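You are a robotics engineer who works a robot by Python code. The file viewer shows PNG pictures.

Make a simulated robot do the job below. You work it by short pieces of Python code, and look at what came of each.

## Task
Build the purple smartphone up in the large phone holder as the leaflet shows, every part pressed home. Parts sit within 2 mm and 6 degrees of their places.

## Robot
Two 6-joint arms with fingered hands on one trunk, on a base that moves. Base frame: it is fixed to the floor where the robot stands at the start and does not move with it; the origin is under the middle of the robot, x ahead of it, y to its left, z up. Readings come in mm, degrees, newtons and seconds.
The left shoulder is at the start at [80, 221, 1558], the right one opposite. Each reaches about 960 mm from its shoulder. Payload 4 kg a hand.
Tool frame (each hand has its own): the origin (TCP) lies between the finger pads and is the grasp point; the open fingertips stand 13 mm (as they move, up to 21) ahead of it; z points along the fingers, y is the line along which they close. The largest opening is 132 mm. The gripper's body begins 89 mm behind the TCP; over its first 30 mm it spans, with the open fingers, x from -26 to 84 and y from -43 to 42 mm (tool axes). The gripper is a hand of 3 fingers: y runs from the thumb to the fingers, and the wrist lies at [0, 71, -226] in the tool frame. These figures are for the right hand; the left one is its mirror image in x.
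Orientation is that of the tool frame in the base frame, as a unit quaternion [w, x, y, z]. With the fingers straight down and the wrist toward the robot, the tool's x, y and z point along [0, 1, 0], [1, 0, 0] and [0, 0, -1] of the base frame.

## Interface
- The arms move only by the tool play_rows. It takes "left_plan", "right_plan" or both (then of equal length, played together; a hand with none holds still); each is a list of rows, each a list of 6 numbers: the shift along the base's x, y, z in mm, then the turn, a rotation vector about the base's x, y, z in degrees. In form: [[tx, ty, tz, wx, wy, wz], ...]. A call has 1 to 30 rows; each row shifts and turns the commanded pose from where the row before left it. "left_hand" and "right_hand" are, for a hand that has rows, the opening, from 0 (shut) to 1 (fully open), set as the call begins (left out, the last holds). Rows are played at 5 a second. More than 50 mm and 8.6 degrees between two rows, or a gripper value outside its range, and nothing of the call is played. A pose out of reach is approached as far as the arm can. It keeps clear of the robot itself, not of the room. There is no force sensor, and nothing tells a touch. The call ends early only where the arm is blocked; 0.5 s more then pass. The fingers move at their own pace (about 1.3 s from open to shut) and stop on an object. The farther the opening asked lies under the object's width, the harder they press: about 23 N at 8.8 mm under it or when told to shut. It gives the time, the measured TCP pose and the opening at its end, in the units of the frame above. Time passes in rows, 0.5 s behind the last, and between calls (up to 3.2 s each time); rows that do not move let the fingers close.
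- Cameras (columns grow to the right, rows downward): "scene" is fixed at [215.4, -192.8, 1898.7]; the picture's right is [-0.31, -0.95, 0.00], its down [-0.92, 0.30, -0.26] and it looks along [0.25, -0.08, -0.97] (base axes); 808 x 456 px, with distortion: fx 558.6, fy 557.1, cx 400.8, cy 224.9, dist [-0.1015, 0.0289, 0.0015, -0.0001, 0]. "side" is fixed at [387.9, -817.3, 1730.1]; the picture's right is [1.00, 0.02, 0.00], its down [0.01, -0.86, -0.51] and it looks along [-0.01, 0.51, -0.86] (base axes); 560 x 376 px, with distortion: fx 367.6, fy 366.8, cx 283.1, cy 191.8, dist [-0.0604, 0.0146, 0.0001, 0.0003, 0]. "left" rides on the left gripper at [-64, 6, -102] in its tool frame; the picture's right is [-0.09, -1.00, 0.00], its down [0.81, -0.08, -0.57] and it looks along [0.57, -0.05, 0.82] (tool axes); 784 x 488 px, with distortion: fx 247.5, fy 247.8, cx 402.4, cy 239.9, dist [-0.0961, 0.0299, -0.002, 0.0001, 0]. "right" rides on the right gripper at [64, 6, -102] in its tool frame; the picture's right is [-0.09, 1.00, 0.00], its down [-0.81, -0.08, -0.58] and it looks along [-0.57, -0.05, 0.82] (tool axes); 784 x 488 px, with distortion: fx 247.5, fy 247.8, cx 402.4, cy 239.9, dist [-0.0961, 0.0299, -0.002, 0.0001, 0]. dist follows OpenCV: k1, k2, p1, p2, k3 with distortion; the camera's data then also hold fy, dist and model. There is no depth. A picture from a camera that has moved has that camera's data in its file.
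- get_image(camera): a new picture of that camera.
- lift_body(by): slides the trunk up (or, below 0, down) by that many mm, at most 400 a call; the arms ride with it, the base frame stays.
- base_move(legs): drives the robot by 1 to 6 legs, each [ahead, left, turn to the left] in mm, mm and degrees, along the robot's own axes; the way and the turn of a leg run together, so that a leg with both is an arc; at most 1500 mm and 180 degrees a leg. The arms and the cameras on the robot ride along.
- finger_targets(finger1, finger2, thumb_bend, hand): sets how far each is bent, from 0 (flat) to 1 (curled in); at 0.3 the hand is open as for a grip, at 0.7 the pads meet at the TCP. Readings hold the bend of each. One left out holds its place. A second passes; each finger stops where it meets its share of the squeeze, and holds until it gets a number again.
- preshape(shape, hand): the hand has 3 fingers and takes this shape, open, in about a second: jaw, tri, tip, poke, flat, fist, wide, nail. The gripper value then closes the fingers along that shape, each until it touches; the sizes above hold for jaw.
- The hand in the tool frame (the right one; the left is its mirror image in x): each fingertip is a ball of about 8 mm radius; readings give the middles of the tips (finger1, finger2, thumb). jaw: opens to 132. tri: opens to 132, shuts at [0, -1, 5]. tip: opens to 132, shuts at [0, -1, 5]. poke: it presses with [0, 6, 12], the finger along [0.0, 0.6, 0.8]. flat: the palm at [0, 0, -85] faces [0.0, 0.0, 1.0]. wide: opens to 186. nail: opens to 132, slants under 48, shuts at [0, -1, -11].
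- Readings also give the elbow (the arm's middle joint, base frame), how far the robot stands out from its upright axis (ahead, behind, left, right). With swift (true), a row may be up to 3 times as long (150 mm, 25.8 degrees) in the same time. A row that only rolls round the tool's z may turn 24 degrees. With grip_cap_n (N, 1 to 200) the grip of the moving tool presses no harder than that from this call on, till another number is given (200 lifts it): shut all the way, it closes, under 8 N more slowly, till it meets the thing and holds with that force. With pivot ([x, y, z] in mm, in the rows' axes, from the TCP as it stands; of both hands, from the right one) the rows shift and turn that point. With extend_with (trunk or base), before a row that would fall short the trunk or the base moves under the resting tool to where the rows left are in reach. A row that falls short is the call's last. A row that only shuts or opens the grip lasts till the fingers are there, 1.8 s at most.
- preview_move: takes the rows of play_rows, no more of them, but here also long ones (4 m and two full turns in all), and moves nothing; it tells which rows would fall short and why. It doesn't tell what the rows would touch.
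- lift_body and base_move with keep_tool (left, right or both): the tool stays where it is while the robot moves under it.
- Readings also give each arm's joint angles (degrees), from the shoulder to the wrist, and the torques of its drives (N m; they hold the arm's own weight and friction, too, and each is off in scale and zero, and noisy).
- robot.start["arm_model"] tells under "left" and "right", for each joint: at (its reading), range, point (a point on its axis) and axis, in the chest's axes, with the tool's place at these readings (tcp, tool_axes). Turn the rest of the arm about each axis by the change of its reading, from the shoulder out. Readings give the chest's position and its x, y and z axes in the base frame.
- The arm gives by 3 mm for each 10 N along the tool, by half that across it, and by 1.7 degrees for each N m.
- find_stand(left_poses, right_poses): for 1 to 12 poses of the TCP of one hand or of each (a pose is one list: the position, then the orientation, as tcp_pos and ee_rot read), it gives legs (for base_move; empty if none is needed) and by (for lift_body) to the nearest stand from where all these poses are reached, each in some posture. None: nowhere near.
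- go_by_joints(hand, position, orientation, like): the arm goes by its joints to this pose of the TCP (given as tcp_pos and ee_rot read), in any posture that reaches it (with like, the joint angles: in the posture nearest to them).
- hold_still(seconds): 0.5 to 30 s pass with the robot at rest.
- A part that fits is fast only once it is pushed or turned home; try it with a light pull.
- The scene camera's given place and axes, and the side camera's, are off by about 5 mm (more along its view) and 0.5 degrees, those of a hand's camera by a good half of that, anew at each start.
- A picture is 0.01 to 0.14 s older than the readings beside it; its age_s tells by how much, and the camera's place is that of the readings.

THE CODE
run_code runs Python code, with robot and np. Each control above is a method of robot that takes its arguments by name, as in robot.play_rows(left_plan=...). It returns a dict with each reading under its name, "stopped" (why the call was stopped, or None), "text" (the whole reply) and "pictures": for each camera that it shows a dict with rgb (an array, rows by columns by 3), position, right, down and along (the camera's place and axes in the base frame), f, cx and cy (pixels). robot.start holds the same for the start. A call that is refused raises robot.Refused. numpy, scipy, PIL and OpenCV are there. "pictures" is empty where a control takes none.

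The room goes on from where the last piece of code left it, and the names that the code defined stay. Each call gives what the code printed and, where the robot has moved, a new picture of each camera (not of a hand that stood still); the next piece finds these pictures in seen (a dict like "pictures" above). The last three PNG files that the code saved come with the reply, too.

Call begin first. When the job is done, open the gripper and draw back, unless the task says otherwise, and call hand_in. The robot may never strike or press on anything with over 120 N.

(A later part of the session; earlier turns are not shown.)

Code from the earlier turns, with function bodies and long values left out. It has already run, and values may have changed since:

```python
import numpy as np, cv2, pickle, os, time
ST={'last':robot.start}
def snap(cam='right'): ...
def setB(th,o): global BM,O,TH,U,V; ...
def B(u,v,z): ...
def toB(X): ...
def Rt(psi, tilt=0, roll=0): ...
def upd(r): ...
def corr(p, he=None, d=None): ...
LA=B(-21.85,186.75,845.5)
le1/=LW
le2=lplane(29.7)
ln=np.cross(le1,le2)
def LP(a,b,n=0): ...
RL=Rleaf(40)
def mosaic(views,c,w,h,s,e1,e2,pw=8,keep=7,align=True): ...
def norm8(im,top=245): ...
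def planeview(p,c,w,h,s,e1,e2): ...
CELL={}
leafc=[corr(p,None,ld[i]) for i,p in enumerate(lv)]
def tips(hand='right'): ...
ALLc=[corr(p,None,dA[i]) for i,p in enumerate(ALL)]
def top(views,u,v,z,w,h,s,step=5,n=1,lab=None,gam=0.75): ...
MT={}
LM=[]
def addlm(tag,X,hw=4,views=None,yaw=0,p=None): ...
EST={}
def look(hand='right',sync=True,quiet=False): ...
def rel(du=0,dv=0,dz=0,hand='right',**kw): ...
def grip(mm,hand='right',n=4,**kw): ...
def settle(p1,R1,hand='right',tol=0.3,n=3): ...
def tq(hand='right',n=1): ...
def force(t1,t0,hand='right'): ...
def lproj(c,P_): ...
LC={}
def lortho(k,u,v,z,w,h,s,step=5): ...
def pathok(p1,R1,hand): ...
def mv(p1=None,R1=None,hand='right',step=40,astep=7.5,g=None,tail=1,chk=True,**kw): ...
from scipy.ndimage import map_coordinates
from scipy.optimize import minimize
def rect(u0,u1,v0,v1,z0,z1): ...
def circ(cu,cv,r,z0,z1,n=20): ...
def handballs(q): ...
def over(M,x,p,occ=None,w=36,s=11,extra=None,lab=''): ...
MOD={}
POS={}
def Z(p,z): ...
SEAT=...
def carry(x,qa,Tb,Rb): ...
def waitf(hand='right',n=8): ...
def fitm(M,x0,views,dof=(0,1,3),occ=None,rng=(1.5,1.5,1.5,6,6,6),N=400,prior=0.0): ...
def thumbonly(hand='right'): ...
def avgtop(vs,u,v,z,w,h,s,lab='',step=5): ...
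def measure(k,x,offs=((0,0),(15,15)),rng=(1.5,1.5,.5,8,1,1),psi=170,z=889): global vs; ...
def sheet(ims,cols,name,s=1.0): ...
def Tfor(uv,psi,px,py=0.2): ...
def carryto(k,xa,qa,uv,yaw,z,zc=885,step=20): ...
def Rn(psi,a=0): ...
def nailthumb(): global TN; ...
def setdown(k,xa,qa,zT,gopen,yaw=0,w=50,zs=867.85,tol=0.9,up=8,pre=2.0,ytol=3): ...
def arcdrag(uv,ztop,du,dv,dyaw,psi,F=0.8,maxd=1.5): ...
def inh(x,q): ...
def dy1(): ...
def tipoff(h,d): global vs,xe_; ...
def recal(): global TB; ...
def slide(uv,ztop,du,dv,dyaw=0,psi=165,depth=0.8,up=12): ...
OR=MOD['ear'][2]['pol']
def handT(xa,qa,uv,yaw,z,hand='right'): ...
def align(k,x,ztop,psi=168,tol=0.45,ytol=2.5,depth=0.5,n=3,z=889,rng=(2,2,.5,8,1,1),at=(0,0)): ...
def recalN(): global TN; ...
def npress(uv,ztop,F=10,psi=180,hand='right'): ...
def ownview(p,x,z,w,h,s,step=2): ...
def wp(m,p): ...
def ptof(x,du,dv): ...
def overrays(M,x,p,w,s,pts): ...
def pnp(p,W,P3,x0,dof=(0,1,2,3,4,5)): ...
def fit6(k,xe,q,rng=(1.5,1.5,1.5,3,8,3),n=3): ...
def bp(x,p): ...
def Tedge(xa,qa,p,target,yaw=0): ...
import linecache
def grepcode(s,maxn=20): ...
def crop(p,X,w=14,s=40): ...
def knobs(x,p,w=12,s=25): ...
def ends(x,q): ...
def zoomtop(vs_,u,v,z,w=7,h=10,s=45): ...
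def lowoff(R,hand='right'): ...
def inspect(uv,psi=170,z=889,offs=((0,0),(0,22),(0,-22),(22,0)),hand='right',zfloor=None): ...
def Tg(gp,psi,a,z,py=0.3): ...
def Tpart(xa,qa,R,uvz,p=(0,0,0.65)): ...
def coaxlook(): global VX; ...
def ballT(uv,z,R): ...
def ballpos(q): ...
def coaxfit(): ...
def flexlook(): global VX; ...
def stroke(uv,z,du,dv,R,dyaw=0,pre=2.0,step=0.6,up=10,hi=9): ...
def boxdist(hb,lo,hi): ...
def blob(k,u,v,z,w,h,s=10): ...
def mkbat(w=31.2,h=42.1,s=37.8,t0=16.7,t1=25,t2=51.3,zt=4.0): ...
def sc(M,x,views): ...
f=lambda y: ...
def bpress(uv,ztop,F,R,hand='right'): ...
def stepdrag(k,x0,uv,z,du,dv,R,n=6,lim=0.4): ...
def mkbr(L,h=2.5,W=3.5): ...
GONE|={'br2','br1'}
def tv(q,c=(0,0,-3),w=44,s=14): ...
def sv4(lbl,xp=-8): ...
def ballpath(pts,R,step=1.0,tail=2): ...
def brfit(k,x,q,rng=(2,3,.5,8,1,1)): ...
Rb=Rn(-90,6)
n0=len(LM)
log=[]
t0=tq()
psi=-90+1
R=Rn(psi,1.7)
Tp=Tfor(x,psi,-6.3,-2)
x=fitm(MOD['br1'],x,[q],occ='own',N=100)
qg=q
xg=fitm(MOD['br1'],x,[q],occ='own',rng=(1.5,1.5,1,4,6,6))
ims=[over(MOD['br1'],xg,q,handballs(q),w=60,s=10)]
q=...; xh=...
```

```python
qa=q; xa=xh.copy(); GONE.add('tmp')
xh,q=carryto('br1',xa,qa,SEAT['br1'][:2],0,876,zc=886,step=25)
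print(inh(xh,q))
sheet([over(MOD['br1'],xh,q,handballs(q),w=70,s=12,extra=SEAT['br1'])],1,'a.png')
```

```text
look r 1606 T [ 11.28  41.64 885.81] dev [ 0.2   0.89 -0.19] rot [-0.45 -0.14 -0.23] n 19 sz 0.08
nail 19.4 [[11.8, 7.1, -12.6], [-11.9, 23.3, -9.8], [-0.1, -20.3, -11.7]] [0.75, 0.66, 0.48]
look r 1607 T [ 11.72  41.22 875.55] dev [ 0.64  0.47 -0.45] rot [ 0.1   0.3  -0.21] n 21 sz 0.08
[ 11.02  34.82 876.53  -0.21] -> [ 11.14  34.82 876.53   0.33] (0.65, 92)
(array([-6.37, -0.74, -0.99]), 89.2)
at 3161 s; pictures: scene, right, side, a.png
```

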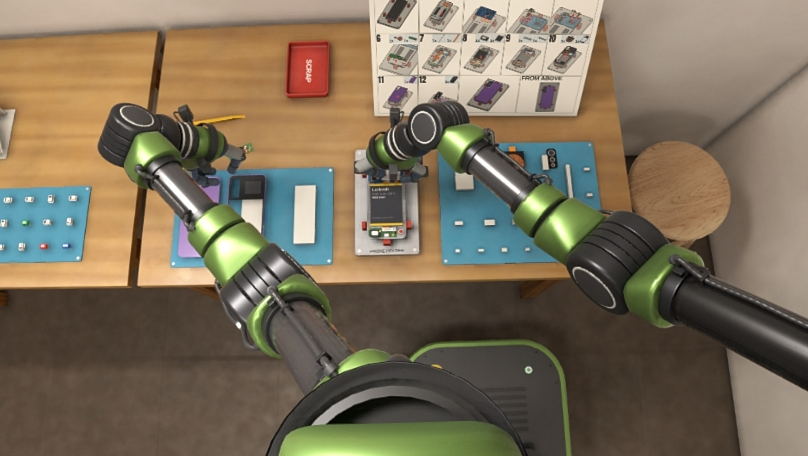

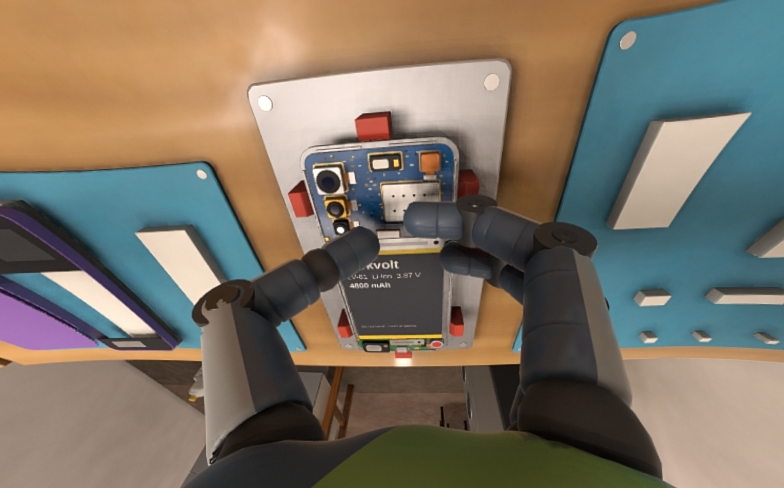

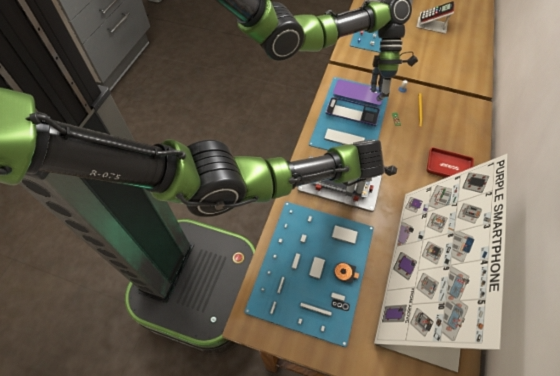

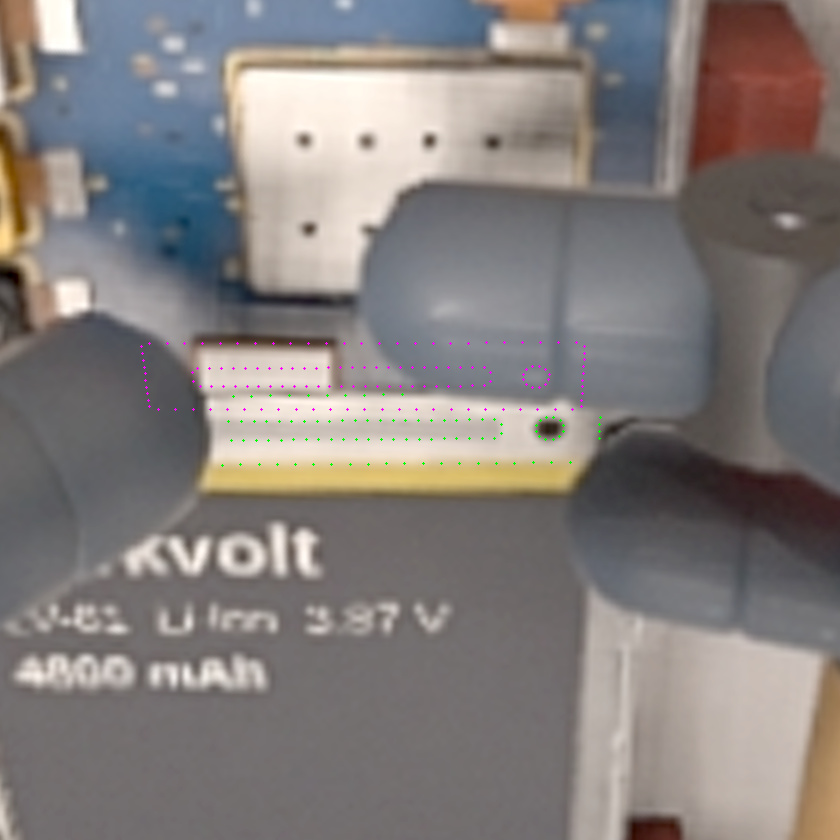

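```python
x=setdown('br1',xh,q,870.3,32,yaw=0,w=60,zs=867.85,tol=0.6,up=8,pre=2.0,ytol=2)
mv(Z(EST['right'][0],895),tail=0); thumbonly(); _=recal()
vs=inspect(x[:2],psi=-90,z=889,offs=((0,0),(0,30)))
x6=fitm(MOD['br1'],x,vs,dof=(0,1,2,3,4,5),occ='own',rng=(1,1,1,2,6,2),N=200); print(x6,fitm.score)
x=fitm(MOD['br1'],x,vs[:1],occ='own',N=100); print(x,fitm.score,x[:2]-SEAT['br1'][:2])
sheet([avgtop(vs[:1],5,36,870.2,70,30,18,'br1')],1,'b.png')
```

```text
aim 1608 [ 10.49  34.41 872.79   0.32] Tz 871.81 n 18
aim 1609 [ 10.01  33.98 871.49  -0.1 ] Tz 870.51 n 19
aim 1610 [ 10.68  34.29 871.19  -0.1 ] Tz 870.21 n 21
F [-0.42  0.2   0.06]
held [ 10.69  34.26 871.19  -0.16] (0.84, 92)
nail 31.2 [[11.6, 23.9, -9.9], [-11.7, 23.3, -10.7], [-0.5, -24.4, -11.8]] [0.65, 0.65, 0.48]
look r 1611 T [ 11.16  40.47 878.78] dev [-0.1  -0.15  0.57] rot [ 0.13  0.03 -0.01] n 24 sz 0.07
landed [ 10.77  34.66 867.85  -0.04] (0.72, 135) err [0.37 0.31]
fingers 145.0 [[12.2, 103.6, -12.8], [-12.1, 104.0, -12.6], [-0.3, -55.4, 3.6]] [0.0, 0.0, 0.42]
TB [  0.   -55.13   3.85] [  0.  -55.    4.4] [ -0.3 -55.4   3.6]
[ 10.74  34.57 866.99  -0.06   3.11   0.13] (0.7, 272)
[ 10.71  34.55 867.85  -0.09   0.     0.  ] (0.65, 136) [0.31 0.2 ]
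at 3174 s; pictures: scene, right, side, a.png, b.png
```

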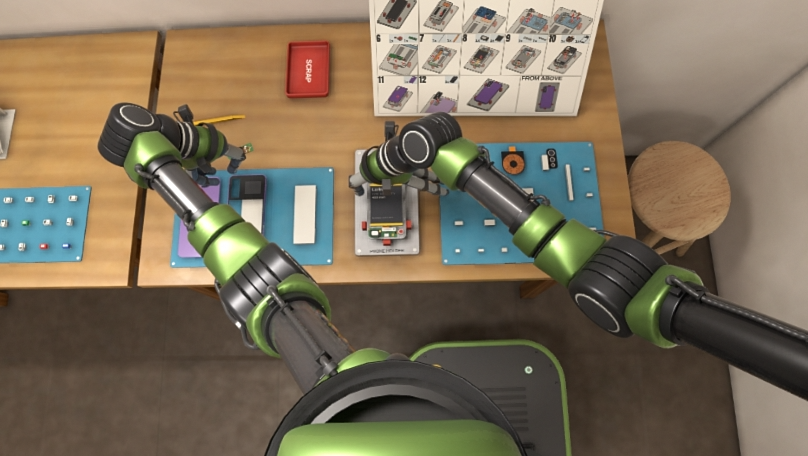

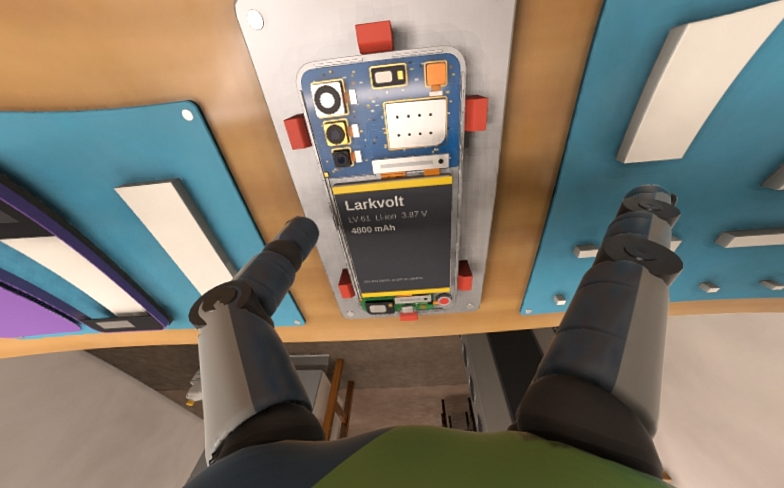

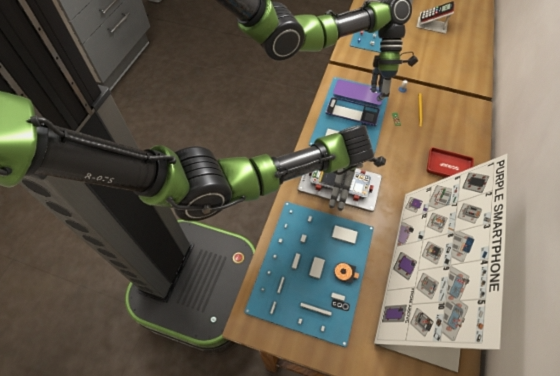

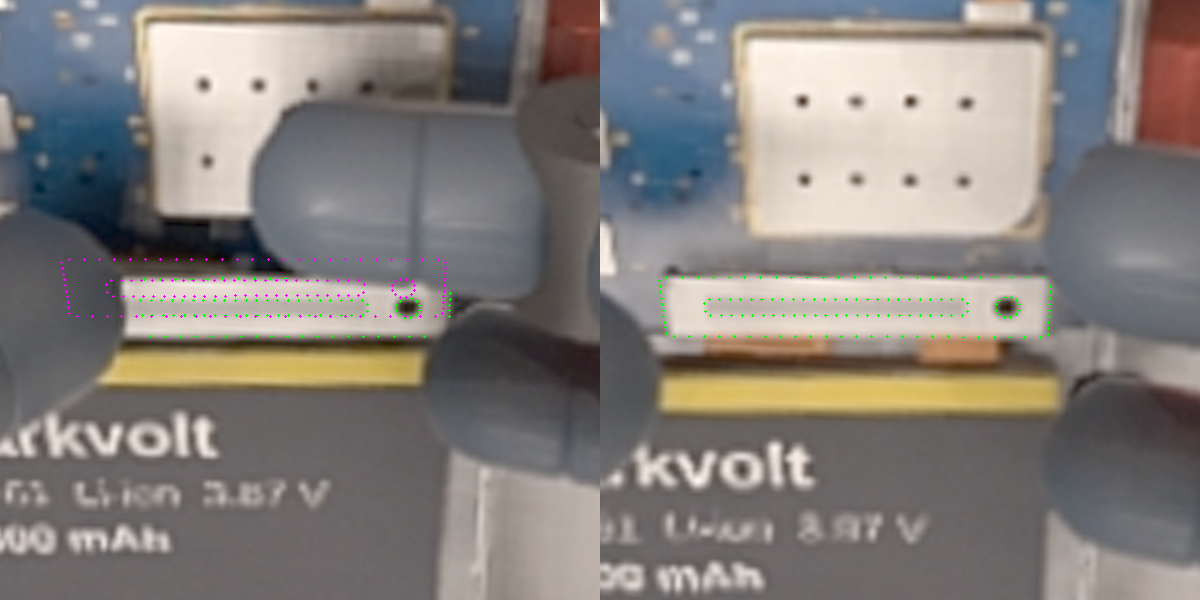

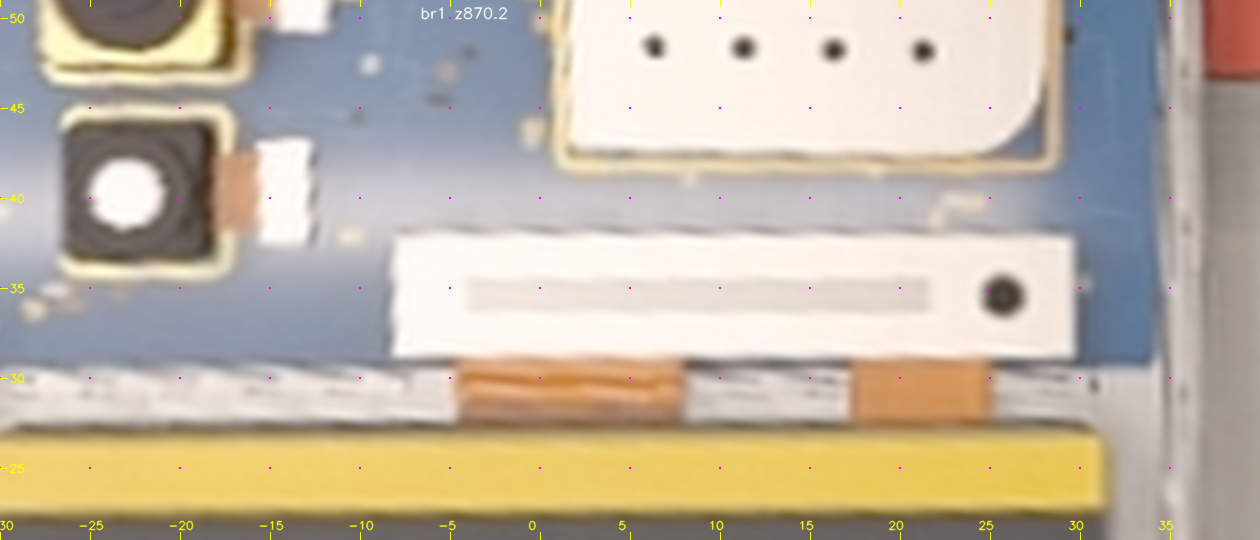

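```python
MOD['br1']=mkbr(19.0,2.3); xb1=x.copy()
rel(dz=4,step=4,tail=0); _=nailthumb()
npress((11.3,34.6),870.1,F=11,psi=-90)
rel(dz=6,step=6,tail=0); thumbonly(); _=recal()
x=measure('br1',xb1,offs=((0,0),),psi=-90); xb1=x.copy()
stepdrag('br1',xb1,(12,34.6),869.3,-1.0,0,Rb,n=4,lim=0.6)
x=measure('br1',xb1,offs=((0,0),),psi=-90); print(x-xb1)
```

```text
fingers 111.5 [[12.2, 103.6, -12.8], [-12.1, 104.0, -12.6], [0.4, -21.4, 4.2]] [0.0, 0.0, 0.64]
npress [11.3 34.6] 1.0:-0.8N 4.0:5.7N 6.4:8.6N 7.5:11.4N tip [  9.3  36.4 868.8]
fingers 145.5 [[12.2, 103.6, -12.8], [-12.1, 104.0, -12.6], [0.1, -55.5, 4.8]] [0.0, 0.0, 0.42]
TB [  0.   -55.63   4.29] [  0.   -55.7    4.95] [  0.1 -55.5   4.8]
br1 [ 10.47  34.25 867.85  -0.02] (0.65, 136) err [ 0.07 -0.1 ]
[ 11.08  34.46 870.2 ] [ 10.28  34.18 867.85  -0.23] [-0.16  0.11 -0.23]
[ 11.07  34.56 869.73] [ 10.33  34.09 867.85  -0.16] [ 0.08 -0.1   0.83]
[  9.22  34.67 869.82] [ 10.35  34.16 867.85  -0.12] [ 0.63 -0.34  0.77]
[  8.86  34.65 869.78] [ 10.41  34.26 867.85  -0.33] [-0.2  -0.05  0.31]
[  7.87  34.68 869.48] [ 10.29  34.13 867.85  -0.02] [ 0.7  -0.36  1.39]
br1 [ 10.45  34.25 867.85  -0.03] (0.65, 136) err [ 0.05 -0.1 ]
[-0.02  0.01  0.   -0.01  0.    0.  ]
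at 3203 s; pictures: scene, right, side
```

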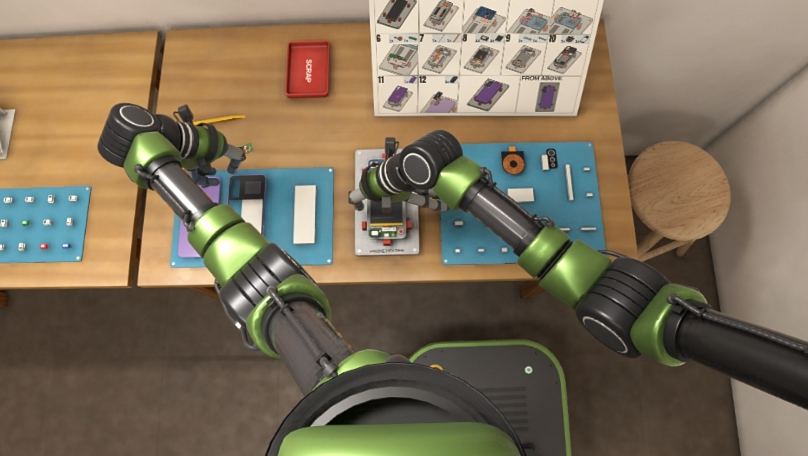

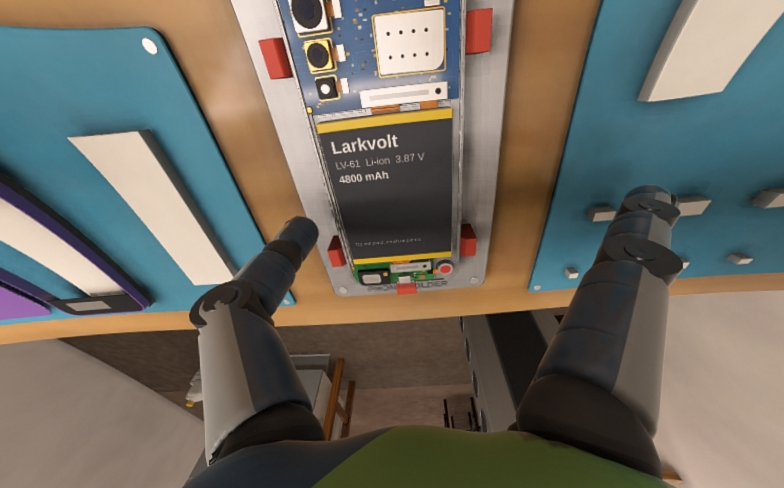

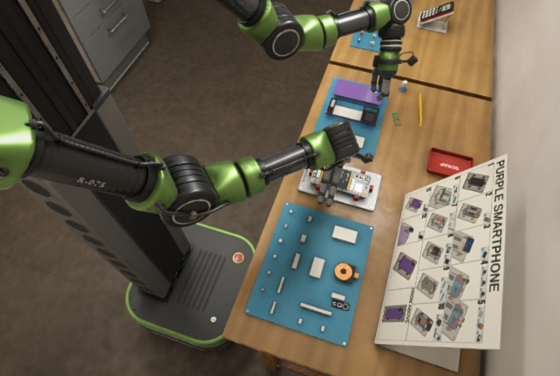

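```python
POS['br1']=x.copy()
grepcode('CELL',25)
```

```text
code21: CELL={}
code21: CELL[k]=norm8(mosaic(leaf,LP(a,b),86,92,10,le1,le2))
code21: Image.fromarray(CELL[k]).save(f'/tmp/cell{k}.png')
code21: sheet([CELL[2],CELL[3]],2,'a.png',0.9); sheet([CELL[4],CELL[5]],2,'b.png',0.9); sheet([CELL[6],CELL[7]],2,'c.png',0.9)
code22: CELL={}
code22: CELL[k]=norm8(mosaic(leaf,LP(a,b),86,92,10,le1,le2))
code22: Image.fromarray(CELL[k]).save(f'/tmp/cell{k}.png')
code22: sheet([CELL[2],CELL[3]],2,'a.png',0.9); sheet([CELL[4],CELL[5]],2,'b.png',0.9); sheet([CELL[6],CELL[7]],2,'c.png',0.9)
code23: CELL[k]=norm8(mosaic(leafc,LP(a,b),86,92,10,le1,le2,align=False,pw=10))
code23: sheet([CELL[4],CELL[8]],2,'a.png',0.9); sheet([CELL[9],CELL[10]],2,'b.png',0.9)
code24: pickle.dump(dict(CELL=CELL,leafc=leafc,LA=LA,le1=le1,le2=le2,ln=ln),open('leaf.pkl','wb'))
code62: o=[(np.r_[dotuv[i],850.95],ringfit(CELL[k],x[0]*f9,x[1]*f9,11,9)) for i,x in enumerate(sd) if x]
code62: return grid(cv2.remap(CELL[k],uv[...,0],uv[...,1],cv2.INTER_CUBIC),u,v,w,h,s,step,'cell %d z%g'%(k,z),col=(0,120,0))
code63: o=[(np.r_[dotuv[i],850.95],ringfit(CELL[k],x[0]*f9,x[1]*f9,rx,rx*.76)) for i,x in enumerate(sd) if x]
code63: sheet([CELL[k][250:] for k in (3,5,6)],3,'a.png',0.6)
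code98: ims=[Image.fromarray(np.asarray(CELL[k])) if not isinstance(CELL[k],Image.Image) else CELL[k] for k in (3,4,5,6)]
code190: print({k:v.shape for k,v in CELL.items()})
code190: sheet([CELL[k] for k in (6,7,8,9,10)],3,'a.png')
at 3203 s; pictures: none, as the robot has not moved
```

```python
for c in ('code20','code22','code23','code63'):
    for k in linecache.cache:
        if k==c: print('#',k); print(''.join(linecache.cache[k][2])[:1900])
print(toB(LA),le1@BM,le2@BM,ln@BM,len(leafc),LC)
```

```text
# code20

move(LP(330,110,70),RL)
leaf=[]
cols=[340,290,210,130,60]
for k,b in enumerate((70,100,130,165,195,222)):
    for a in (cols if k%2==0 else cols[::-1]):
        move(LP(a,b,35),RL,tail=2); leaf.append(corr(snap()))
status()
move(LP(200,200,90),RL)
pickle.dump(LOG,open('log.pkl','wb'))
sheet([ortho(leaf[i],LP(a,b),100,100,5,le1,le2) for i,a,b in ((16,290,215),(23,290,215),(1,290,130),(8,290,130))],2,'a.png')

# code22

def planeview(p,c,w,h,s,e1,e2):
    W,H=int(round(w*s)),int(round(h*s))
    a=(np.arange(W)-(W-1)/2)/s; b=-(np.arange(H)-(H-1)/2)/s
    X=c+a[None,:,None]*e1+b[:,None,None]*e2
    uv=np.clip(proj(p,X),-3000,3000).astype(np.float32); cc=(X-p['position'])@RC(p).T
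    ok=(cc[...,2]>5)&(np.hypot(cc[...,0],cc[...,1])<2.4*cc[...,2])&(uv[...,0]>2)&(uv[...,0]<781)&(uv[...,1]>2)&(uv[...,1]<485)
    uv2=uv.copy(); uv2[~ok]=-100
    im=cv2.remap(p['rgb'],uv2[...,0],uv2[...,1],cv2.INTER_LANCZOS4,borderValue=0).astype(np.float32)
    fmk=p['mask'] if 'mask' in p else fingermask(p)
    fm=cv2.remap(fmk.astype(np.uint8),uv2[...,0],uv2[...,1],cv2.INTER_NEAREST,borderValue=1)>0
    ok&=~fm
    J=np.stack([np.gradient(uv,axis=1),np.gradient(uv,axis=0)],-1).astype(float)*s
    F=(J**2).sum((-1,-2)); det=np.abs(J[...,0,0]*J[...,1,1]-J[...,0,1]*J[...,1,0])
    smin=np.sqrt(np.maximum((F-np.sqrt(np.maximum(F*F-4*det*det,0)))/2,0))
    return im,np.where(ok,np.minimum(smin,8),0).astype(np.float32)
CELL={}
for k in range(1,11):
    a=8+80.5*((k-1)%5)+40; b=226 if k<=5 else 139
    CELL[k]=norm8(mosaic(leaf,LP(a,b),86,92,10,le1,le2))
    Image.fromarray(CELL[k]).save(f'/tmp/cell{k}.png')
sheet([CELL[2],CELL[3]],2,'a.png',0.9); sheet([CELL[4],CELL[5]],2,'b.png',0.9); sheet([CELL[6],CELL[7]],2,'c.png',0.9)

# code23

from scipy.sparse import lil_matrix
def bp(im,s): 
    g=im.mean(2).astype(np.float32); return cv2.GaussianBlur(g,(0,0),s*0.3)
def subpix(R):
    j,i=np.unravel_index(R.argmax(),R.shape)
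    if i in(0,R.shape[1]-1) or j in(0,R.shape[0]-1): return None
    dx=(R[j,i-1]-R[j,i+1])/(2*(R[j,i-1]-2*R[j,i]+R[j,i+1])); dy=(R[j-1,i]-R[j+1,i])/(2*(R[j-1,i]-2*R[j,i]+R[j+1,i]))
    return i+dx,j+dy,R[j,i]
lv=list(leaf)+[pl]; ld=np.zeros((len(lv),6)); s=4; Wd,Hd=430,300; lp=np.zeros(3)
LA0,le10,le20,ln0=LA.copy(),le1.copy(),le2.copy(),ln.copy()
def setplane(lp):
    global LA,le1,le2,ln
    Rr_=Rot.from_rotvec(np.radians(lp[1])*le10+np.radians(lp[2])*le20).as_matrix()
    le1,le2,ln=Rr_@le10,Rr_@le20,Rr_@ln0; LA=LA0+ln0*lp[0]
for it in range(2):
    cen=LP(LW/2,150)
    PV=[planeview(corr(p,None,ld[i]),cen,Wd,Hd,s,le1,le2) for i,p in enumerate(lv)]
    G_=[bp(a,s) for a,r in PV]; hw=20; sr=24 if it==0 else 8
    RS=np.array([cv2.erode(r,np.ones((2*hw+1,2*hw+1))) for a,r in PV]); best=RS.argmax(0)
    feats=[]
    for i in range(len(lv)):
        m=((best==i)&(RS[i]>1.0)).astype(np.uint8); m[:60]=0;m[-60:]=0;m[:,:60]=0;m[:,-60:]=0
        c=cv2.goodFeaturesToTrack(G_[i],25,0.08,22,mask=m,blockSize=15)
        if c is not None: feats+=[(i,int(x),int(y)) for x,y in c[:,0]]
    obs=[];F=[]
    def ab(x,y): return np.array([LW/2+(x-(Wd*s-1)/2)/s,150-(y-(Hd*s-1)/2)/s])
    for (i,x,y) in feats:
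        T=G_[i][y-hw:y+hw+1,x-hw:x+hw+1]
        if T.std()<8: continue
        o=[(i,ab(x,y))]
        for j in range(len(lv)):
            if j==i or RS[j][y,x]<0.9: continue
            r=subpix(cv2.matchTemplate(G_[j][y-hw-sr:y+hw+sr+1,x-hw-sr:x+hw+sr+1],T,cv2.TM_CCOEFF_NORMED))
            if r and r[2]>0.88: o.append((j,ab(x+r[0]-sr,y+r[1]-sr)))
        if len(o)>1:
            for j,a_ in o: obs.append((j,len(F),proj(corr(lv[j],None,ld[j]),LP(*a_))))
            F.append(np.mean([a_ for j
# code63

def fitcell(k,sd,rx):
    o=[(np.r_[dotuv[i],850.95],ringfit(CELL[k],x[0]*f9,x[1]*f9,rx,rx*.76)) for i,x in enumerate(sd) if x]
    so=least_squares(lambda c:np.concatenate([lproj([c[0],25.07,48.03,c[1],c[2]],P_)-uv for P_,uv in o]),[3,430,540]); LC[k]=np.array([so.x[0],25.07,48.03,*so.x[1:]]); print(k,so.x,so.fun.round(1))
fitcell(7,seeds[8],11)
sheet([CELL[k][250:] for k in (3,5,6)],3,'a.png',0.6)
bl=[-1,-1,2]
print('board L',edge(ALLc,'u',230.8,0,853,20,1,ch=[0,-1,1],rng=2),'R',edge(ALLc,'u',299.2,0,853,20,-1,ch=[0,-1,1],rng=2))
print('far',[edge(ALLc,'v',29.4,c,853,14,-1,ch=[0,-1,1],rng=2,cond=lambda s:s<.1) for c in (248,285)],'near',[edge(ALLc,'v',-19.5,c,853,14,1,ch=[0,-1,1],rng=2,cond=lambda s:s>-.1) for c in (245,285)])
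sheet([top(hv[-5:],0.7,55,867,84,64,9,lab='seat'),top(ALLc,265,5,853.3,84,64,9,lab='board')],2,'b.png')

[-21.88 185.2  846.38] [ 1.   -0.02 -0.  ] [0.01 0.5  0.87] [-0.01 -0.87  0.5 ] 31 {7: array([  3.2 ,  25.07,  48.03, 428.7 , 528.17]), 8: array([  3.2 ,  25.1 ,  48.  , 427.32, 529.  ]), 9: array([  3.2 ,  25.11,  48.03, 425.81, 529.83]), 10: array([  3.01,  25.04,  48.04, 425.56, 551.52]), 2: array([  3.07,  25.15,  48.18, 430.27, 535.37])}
at 3203 s; pictures: none, as the robot has not moved
```

```python
im=norm8(mosaic(leafc,LP(110,52),210,92,9,le1,le2,align=False,pw=10)); im2=norm8(mosaic(leafc,LP(310,52),210,92,9,le1,le2,align=False,pw=10))
sheet([im,im2],1,'a.png')
print(RL.T@ln, BM.T@RL); print([np.round([(p['position']-LA)@le1,(p['position']-LA)@le2,(p['position']-LA)@ln]) for p in leafc[:6]]); grepcode('RL=',3)
```

```text
[-0.64  0.   -0.77] [[ 0.02  1.    0.01]
 [ 0.94 -0.02  0.35]
 [ 0.35  0.   -0.94]]
[array([343., 186.,  72.]), array([294., 184.,  74.]), array([216., 186.,  71.]), array([133., 186.,  70.]), array([ 64., 185.,  71.]), array([ 66., 217.,  72.])]
code18: RL=Rleaf(40)
at 3203 s; pictures: a.png
```

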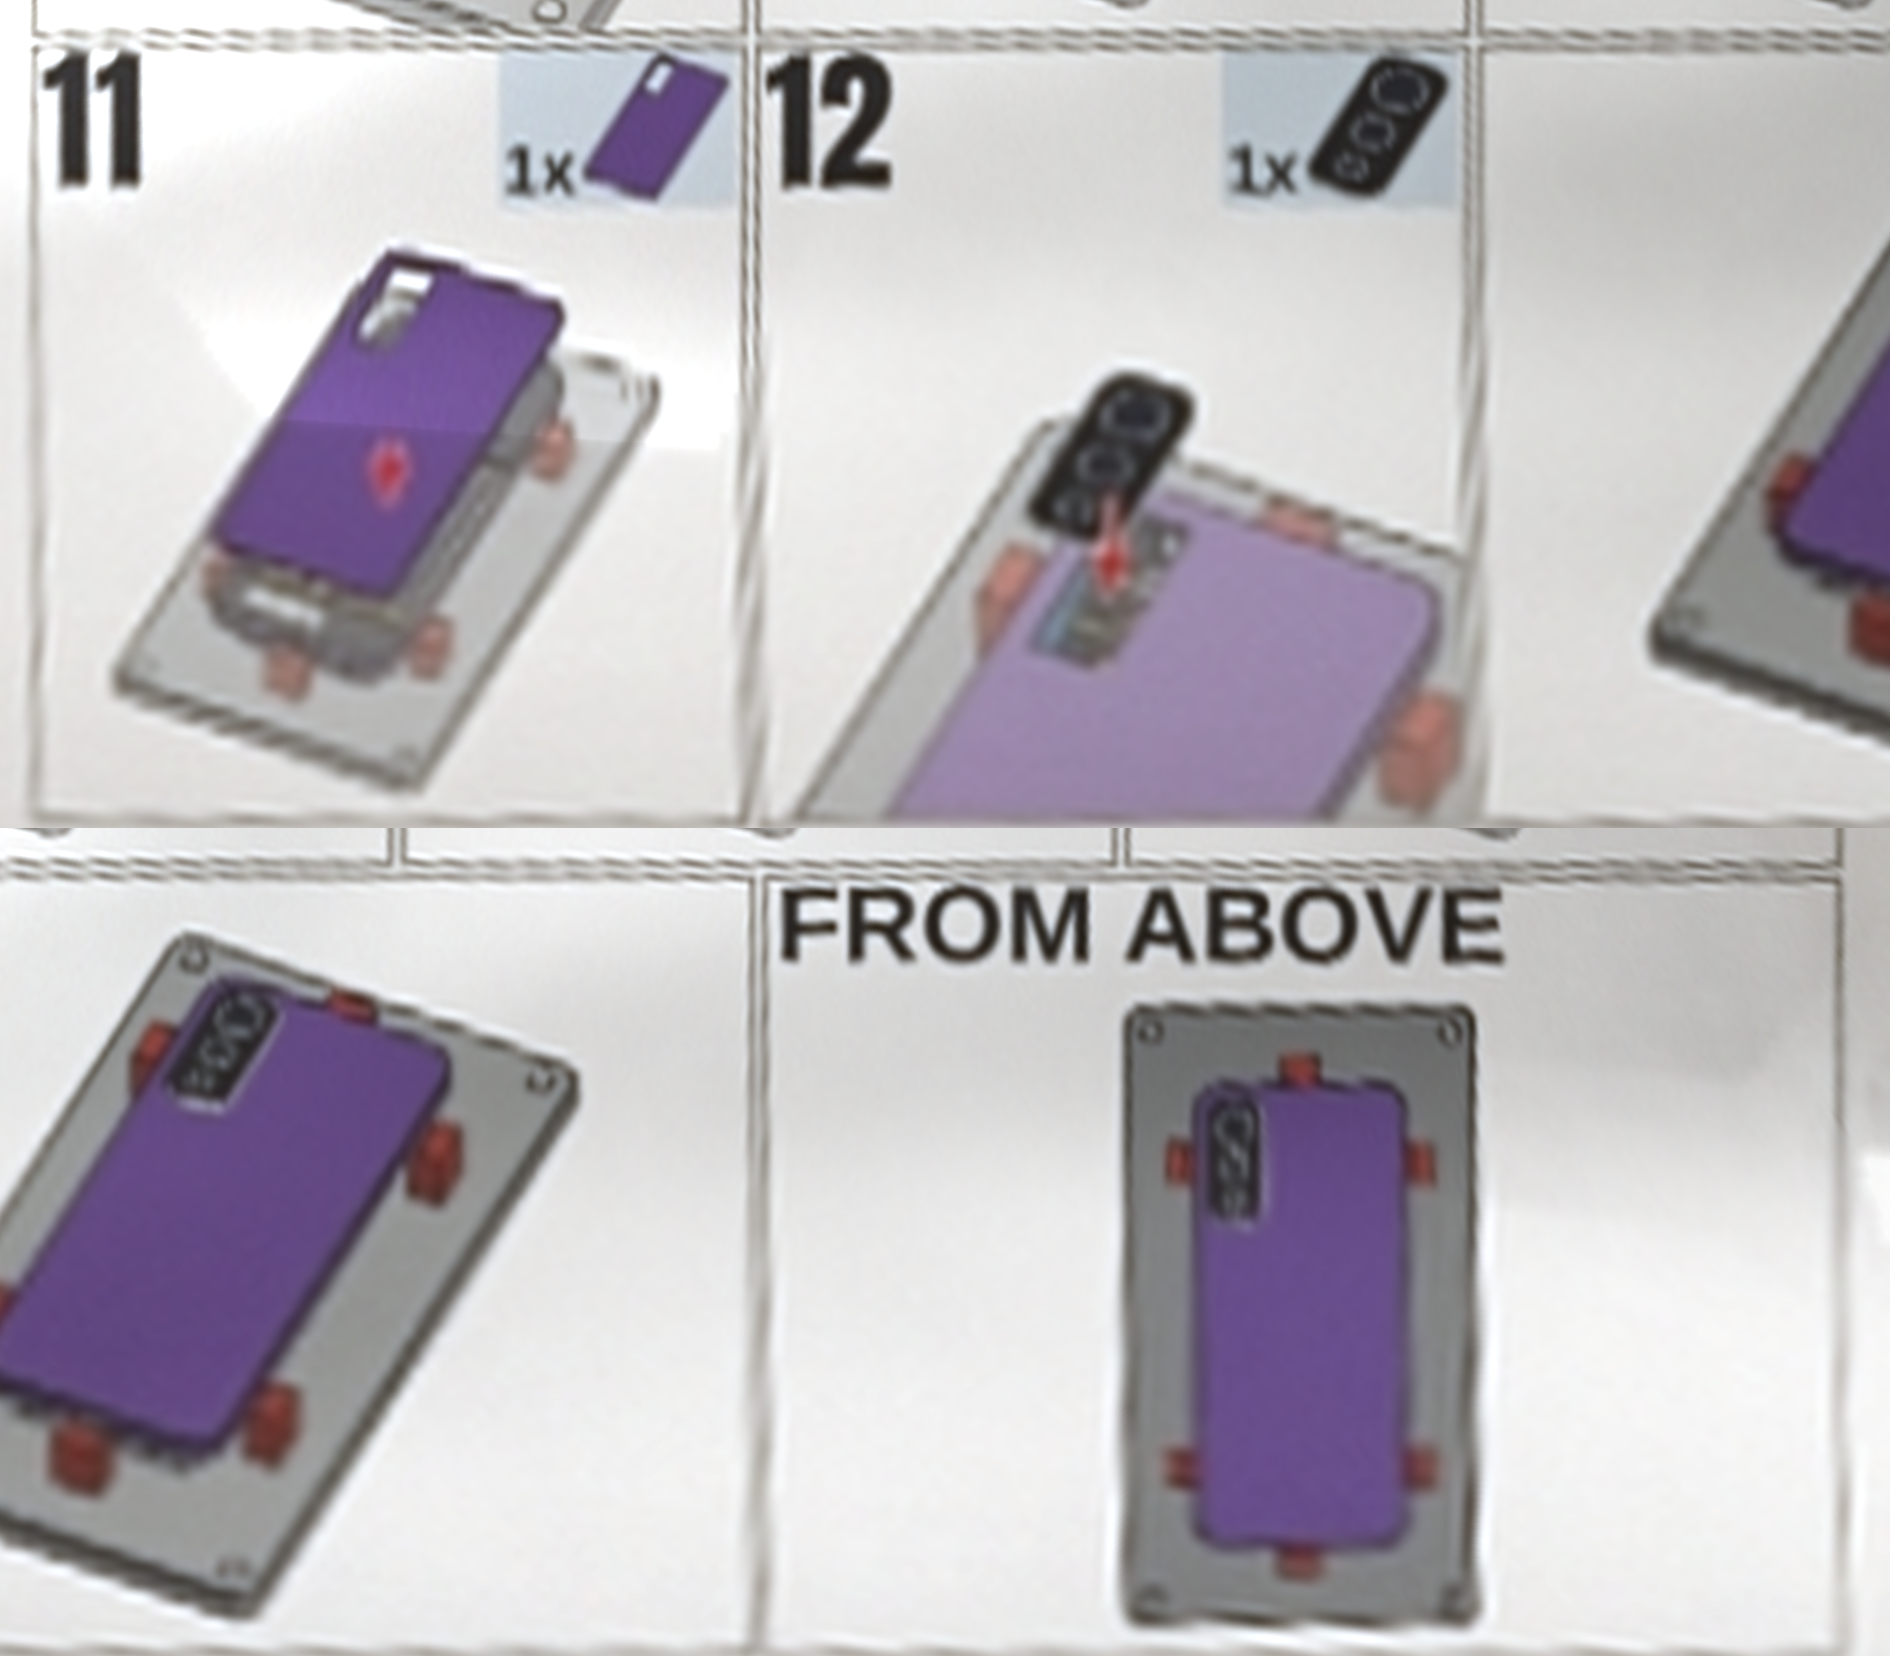

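```python
sheet([lortho(10,0,0,871.8+71,90,100,9,10),lortho(10,0,0,873+35.5,110,190,4.7,10),top(ALLc,-274.2,-24.7,858.5,110,190,4.7,lab='frame')],3,'a.png')
sheet([lortho(8,0,-15,871+35.5,90,120,7.5,10),top(ALLc,255,76,852.75,70,80,11,lab='coil')],2,'b.png')
```

```text
at 3203 s; pictures: a.png, b.png
```

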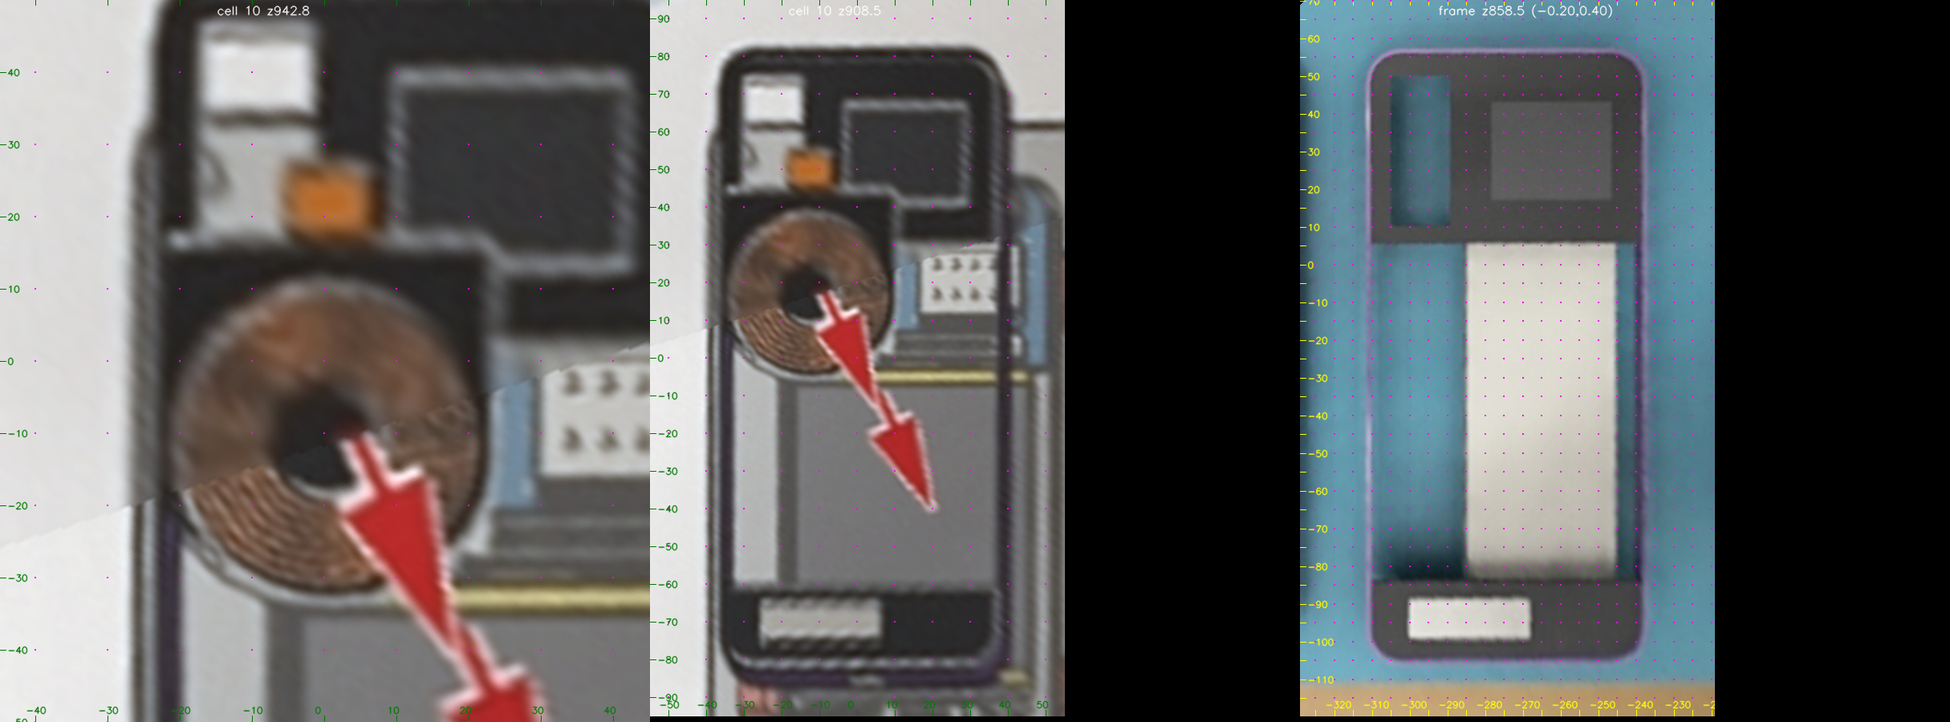

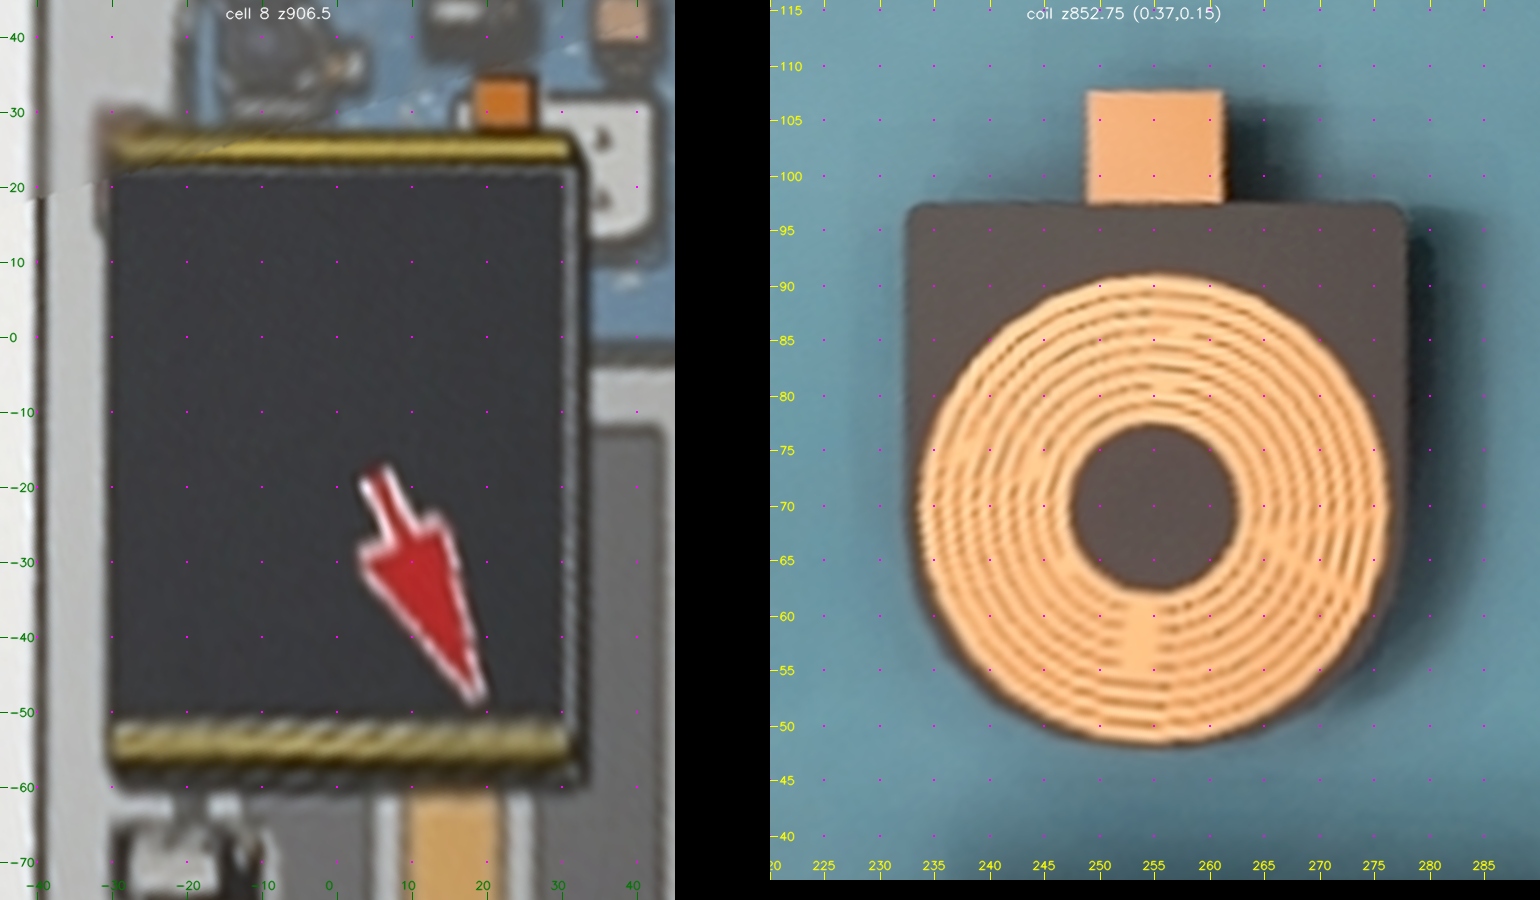

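```python
def limg(k,u,v,z,w,h,s):
    W,H=int(w*s),int(h*s); a=u+(np.arange(W)-(W-1)/2)/s; b=v-(np.arange(H)-(H-1)/2)/s
    P_=np.stack(np.broadcast_arrays(a[None,:],b[:,None],z),-1); uv=lproj(LC[k],P_).astype(np.float32); return cv2.remap(CELL[k],uv[...,0],uv[...,1],cv2.INTER_CUBIC).astype(float),a,b
im,a,b=limg(10,0,-5,871.8+71,70,80,8); cu=cv2.GaussianBlur(im[...,0]-im[...,2],(0,0),3)
def circfit(r,ang,sg):
    def f(c):
        th=np.radians(ang); g=lambda rr:map_coordinates(cu,[(b[0]-(c[1]+rr*np.sin(th)))*8,((c[0]+rr*np.cos(th))-a[0])*8],order=1)
        return -sg*(g(c[2]-.8)-g(c[2]+.8)).mean()
    return minimize(f,[0.5,-10.6,r],method='Nelder-Mead').x
print('outer',circfit(20.8,np.r_[np.arange(-20,270,4)],1),'inner',circfit(8.2,np.arange(20,265,4),-1))
m=np.clip(cu-60,0,None)*(b[:,None]>15)*(np.abs(a)[None]<9); print('tab',m.sum(0)@a/m.sum(),m.sum(1)@b/m.sum())
print('frame label',blob(10,-9.6,-69.5,908.5,38,14))
SEAT['coil']=np.array([0.6,-10.9,871.0,0])
th=np.radians(np.linspace(180,360,15)); P=np.r_[np.c_[22.75*np.cos(th),21.6*np.sin(th)],[[22.75,27.8],[-22.75,27.8]]]
MOD['coil']=[wp(circ(0,0,21.2,0.85,0.85,32),OR),wp(circ(0,0,7.8,0.85,0.85,20),-OR),wp(rect(-6.15,6.15,27.8,38,0.6,0.6),OR)]
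mv(Z(EST['right'][0],905),tail=0); upd(robot.preshape(shape='jaw',hand='right')); grip(58,n=3); R1=Rt(-90)
mv(B(255.2,76,900),R1,tail=0); look(); mv(B(255.2,76,874),R1,step=10,tail=2); q=look()
x=fitm(MOD['coil'],[255.05,69.7,851.9,0],[q],occ='own',N=100); print(x,fitm.score)
sheet([over(MOD['coil'],x,q,handballs(q),w=90,s=9)],1,'a.png')
```

```text
outer [  1.85 -11.84  21.06] inner [  1.53 -11.58   8.15]
tab 0.5238038885412649 21.85445475365082
frame label [-10.47 -70.  ]
look r 1631 T [255.3   74.8  900.47] dev [ 0.1  -1.2   0.47] rot [ 0.16  0.42 -0.23] n 15 sz 0.08
look r 1632 T [254.96  76.07 873.89] dev [-0.24  0.07 -0.11] rot [ 0.11 -0.21  0.28] n 8 sz 0.06
[255.47  69.59 851.9    0.27   0.     0.  ] (0.55, 282)
at 3209 s; pictures: scene, right, side, a.png
```

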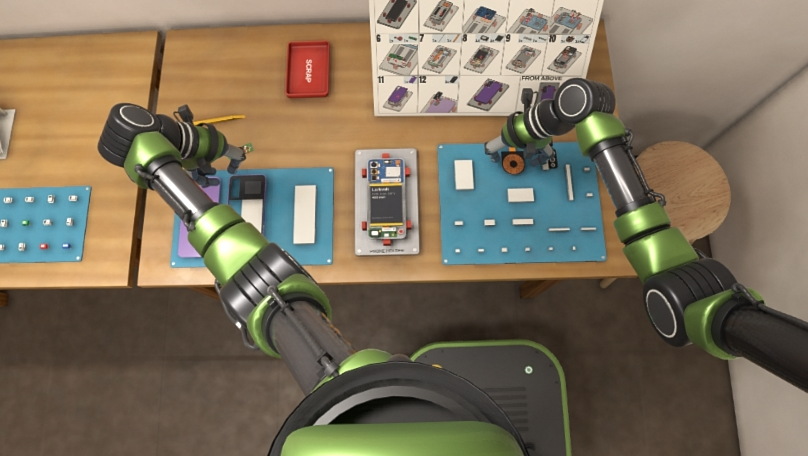

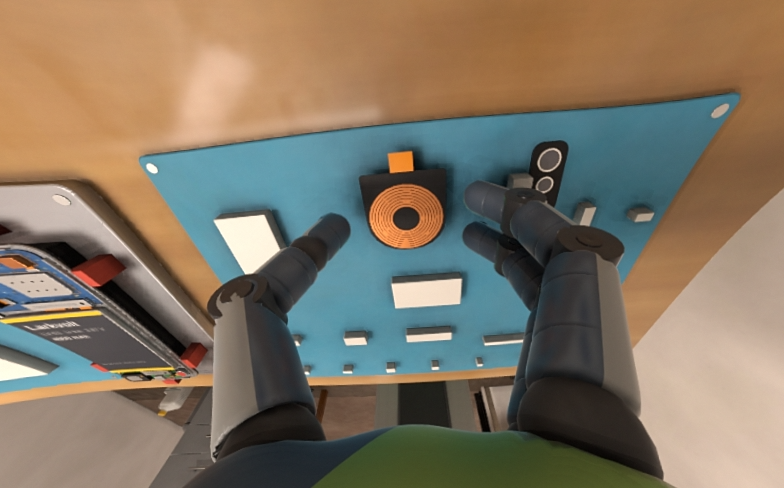

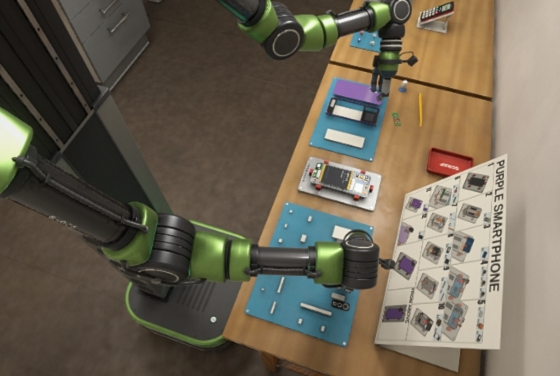

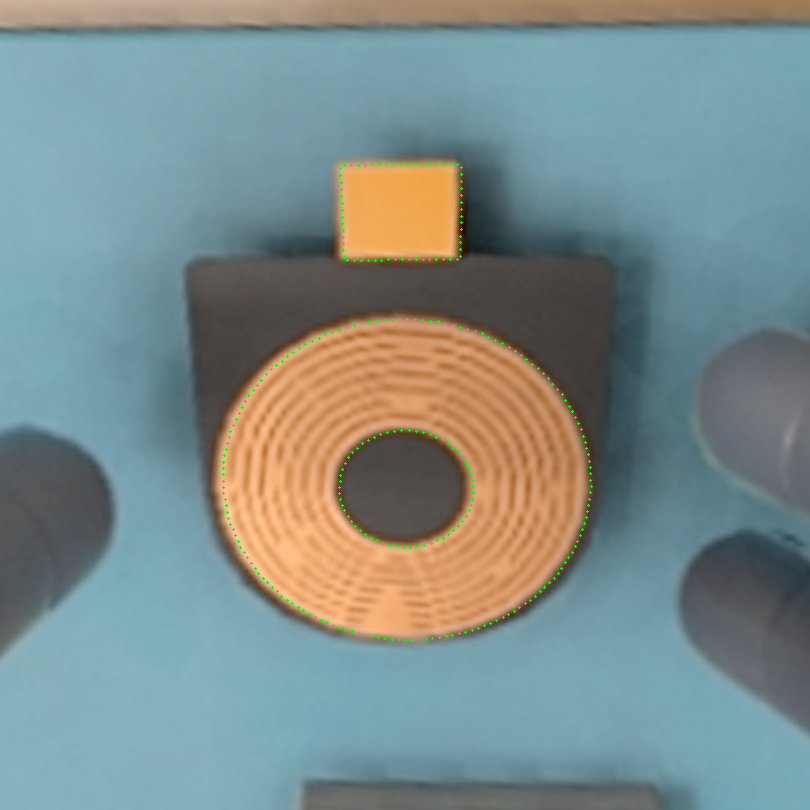

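```python
xc=x.copy(); grip(25,n=1)
mv(B(300,90,915),R1,tail=0)
def leafT(a,b,n): return LP(a,b,n)-RL@MT['right']
print([pathok(leafT(370,150,n),RL,'right') for n in (90,66)])
mv(leafT(370,150,95),RL,tail=1); look()
L10=[]
for a_,b_,n_ in ((370,150,68),(366,140,68),(374,158,68),(360,152,68),(380,146,68),(371,168,70)):
    m,e,cl,lf,qq=pathok(leafT(a_,b_,n_),RL,'right'); assert m>0.5 and lf>4,(m,lf)
    mv(leafT(a_,b_,n_),RL,step=12,tail=3,chk=False); L10.append(corr(snap('right')))
mv(leafT(370,150,100),RL,tail=0,chk=False)
sheet([norm8(planeview(dict(p,mask=np.zeros((488,784),bool)),LP(370,139),86,92,7,le1,le2)[0]) for p in L10],3,'a.png')
```

```text
[(np.float64(33.02926897127357), np.float64(1.082907553513868e-12), np.float64(311.6993558371095), np.float64(30.216566507792187), array([ -6.3 ,  14.34,   0.  ,  77.64,  39.51, -71.07,  84.29])), (np.float64(32.42517730654667), np.float64(1.4069178438331407e-12), np.float64(311.69924521788124), np.float64(6.216578859670808), array([ -5.99,  18.09,   0.  ,  70.32,  40.45, -68.55,  81.59]))]
look r 1633 T [342.93 147.43 904.58] dev [-0.06  1.14  0.08] rot [-0.43  0.05 -0.01] n 3 sz 0.35
at 3221 s; pictures: scene, right, side, a.png
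```

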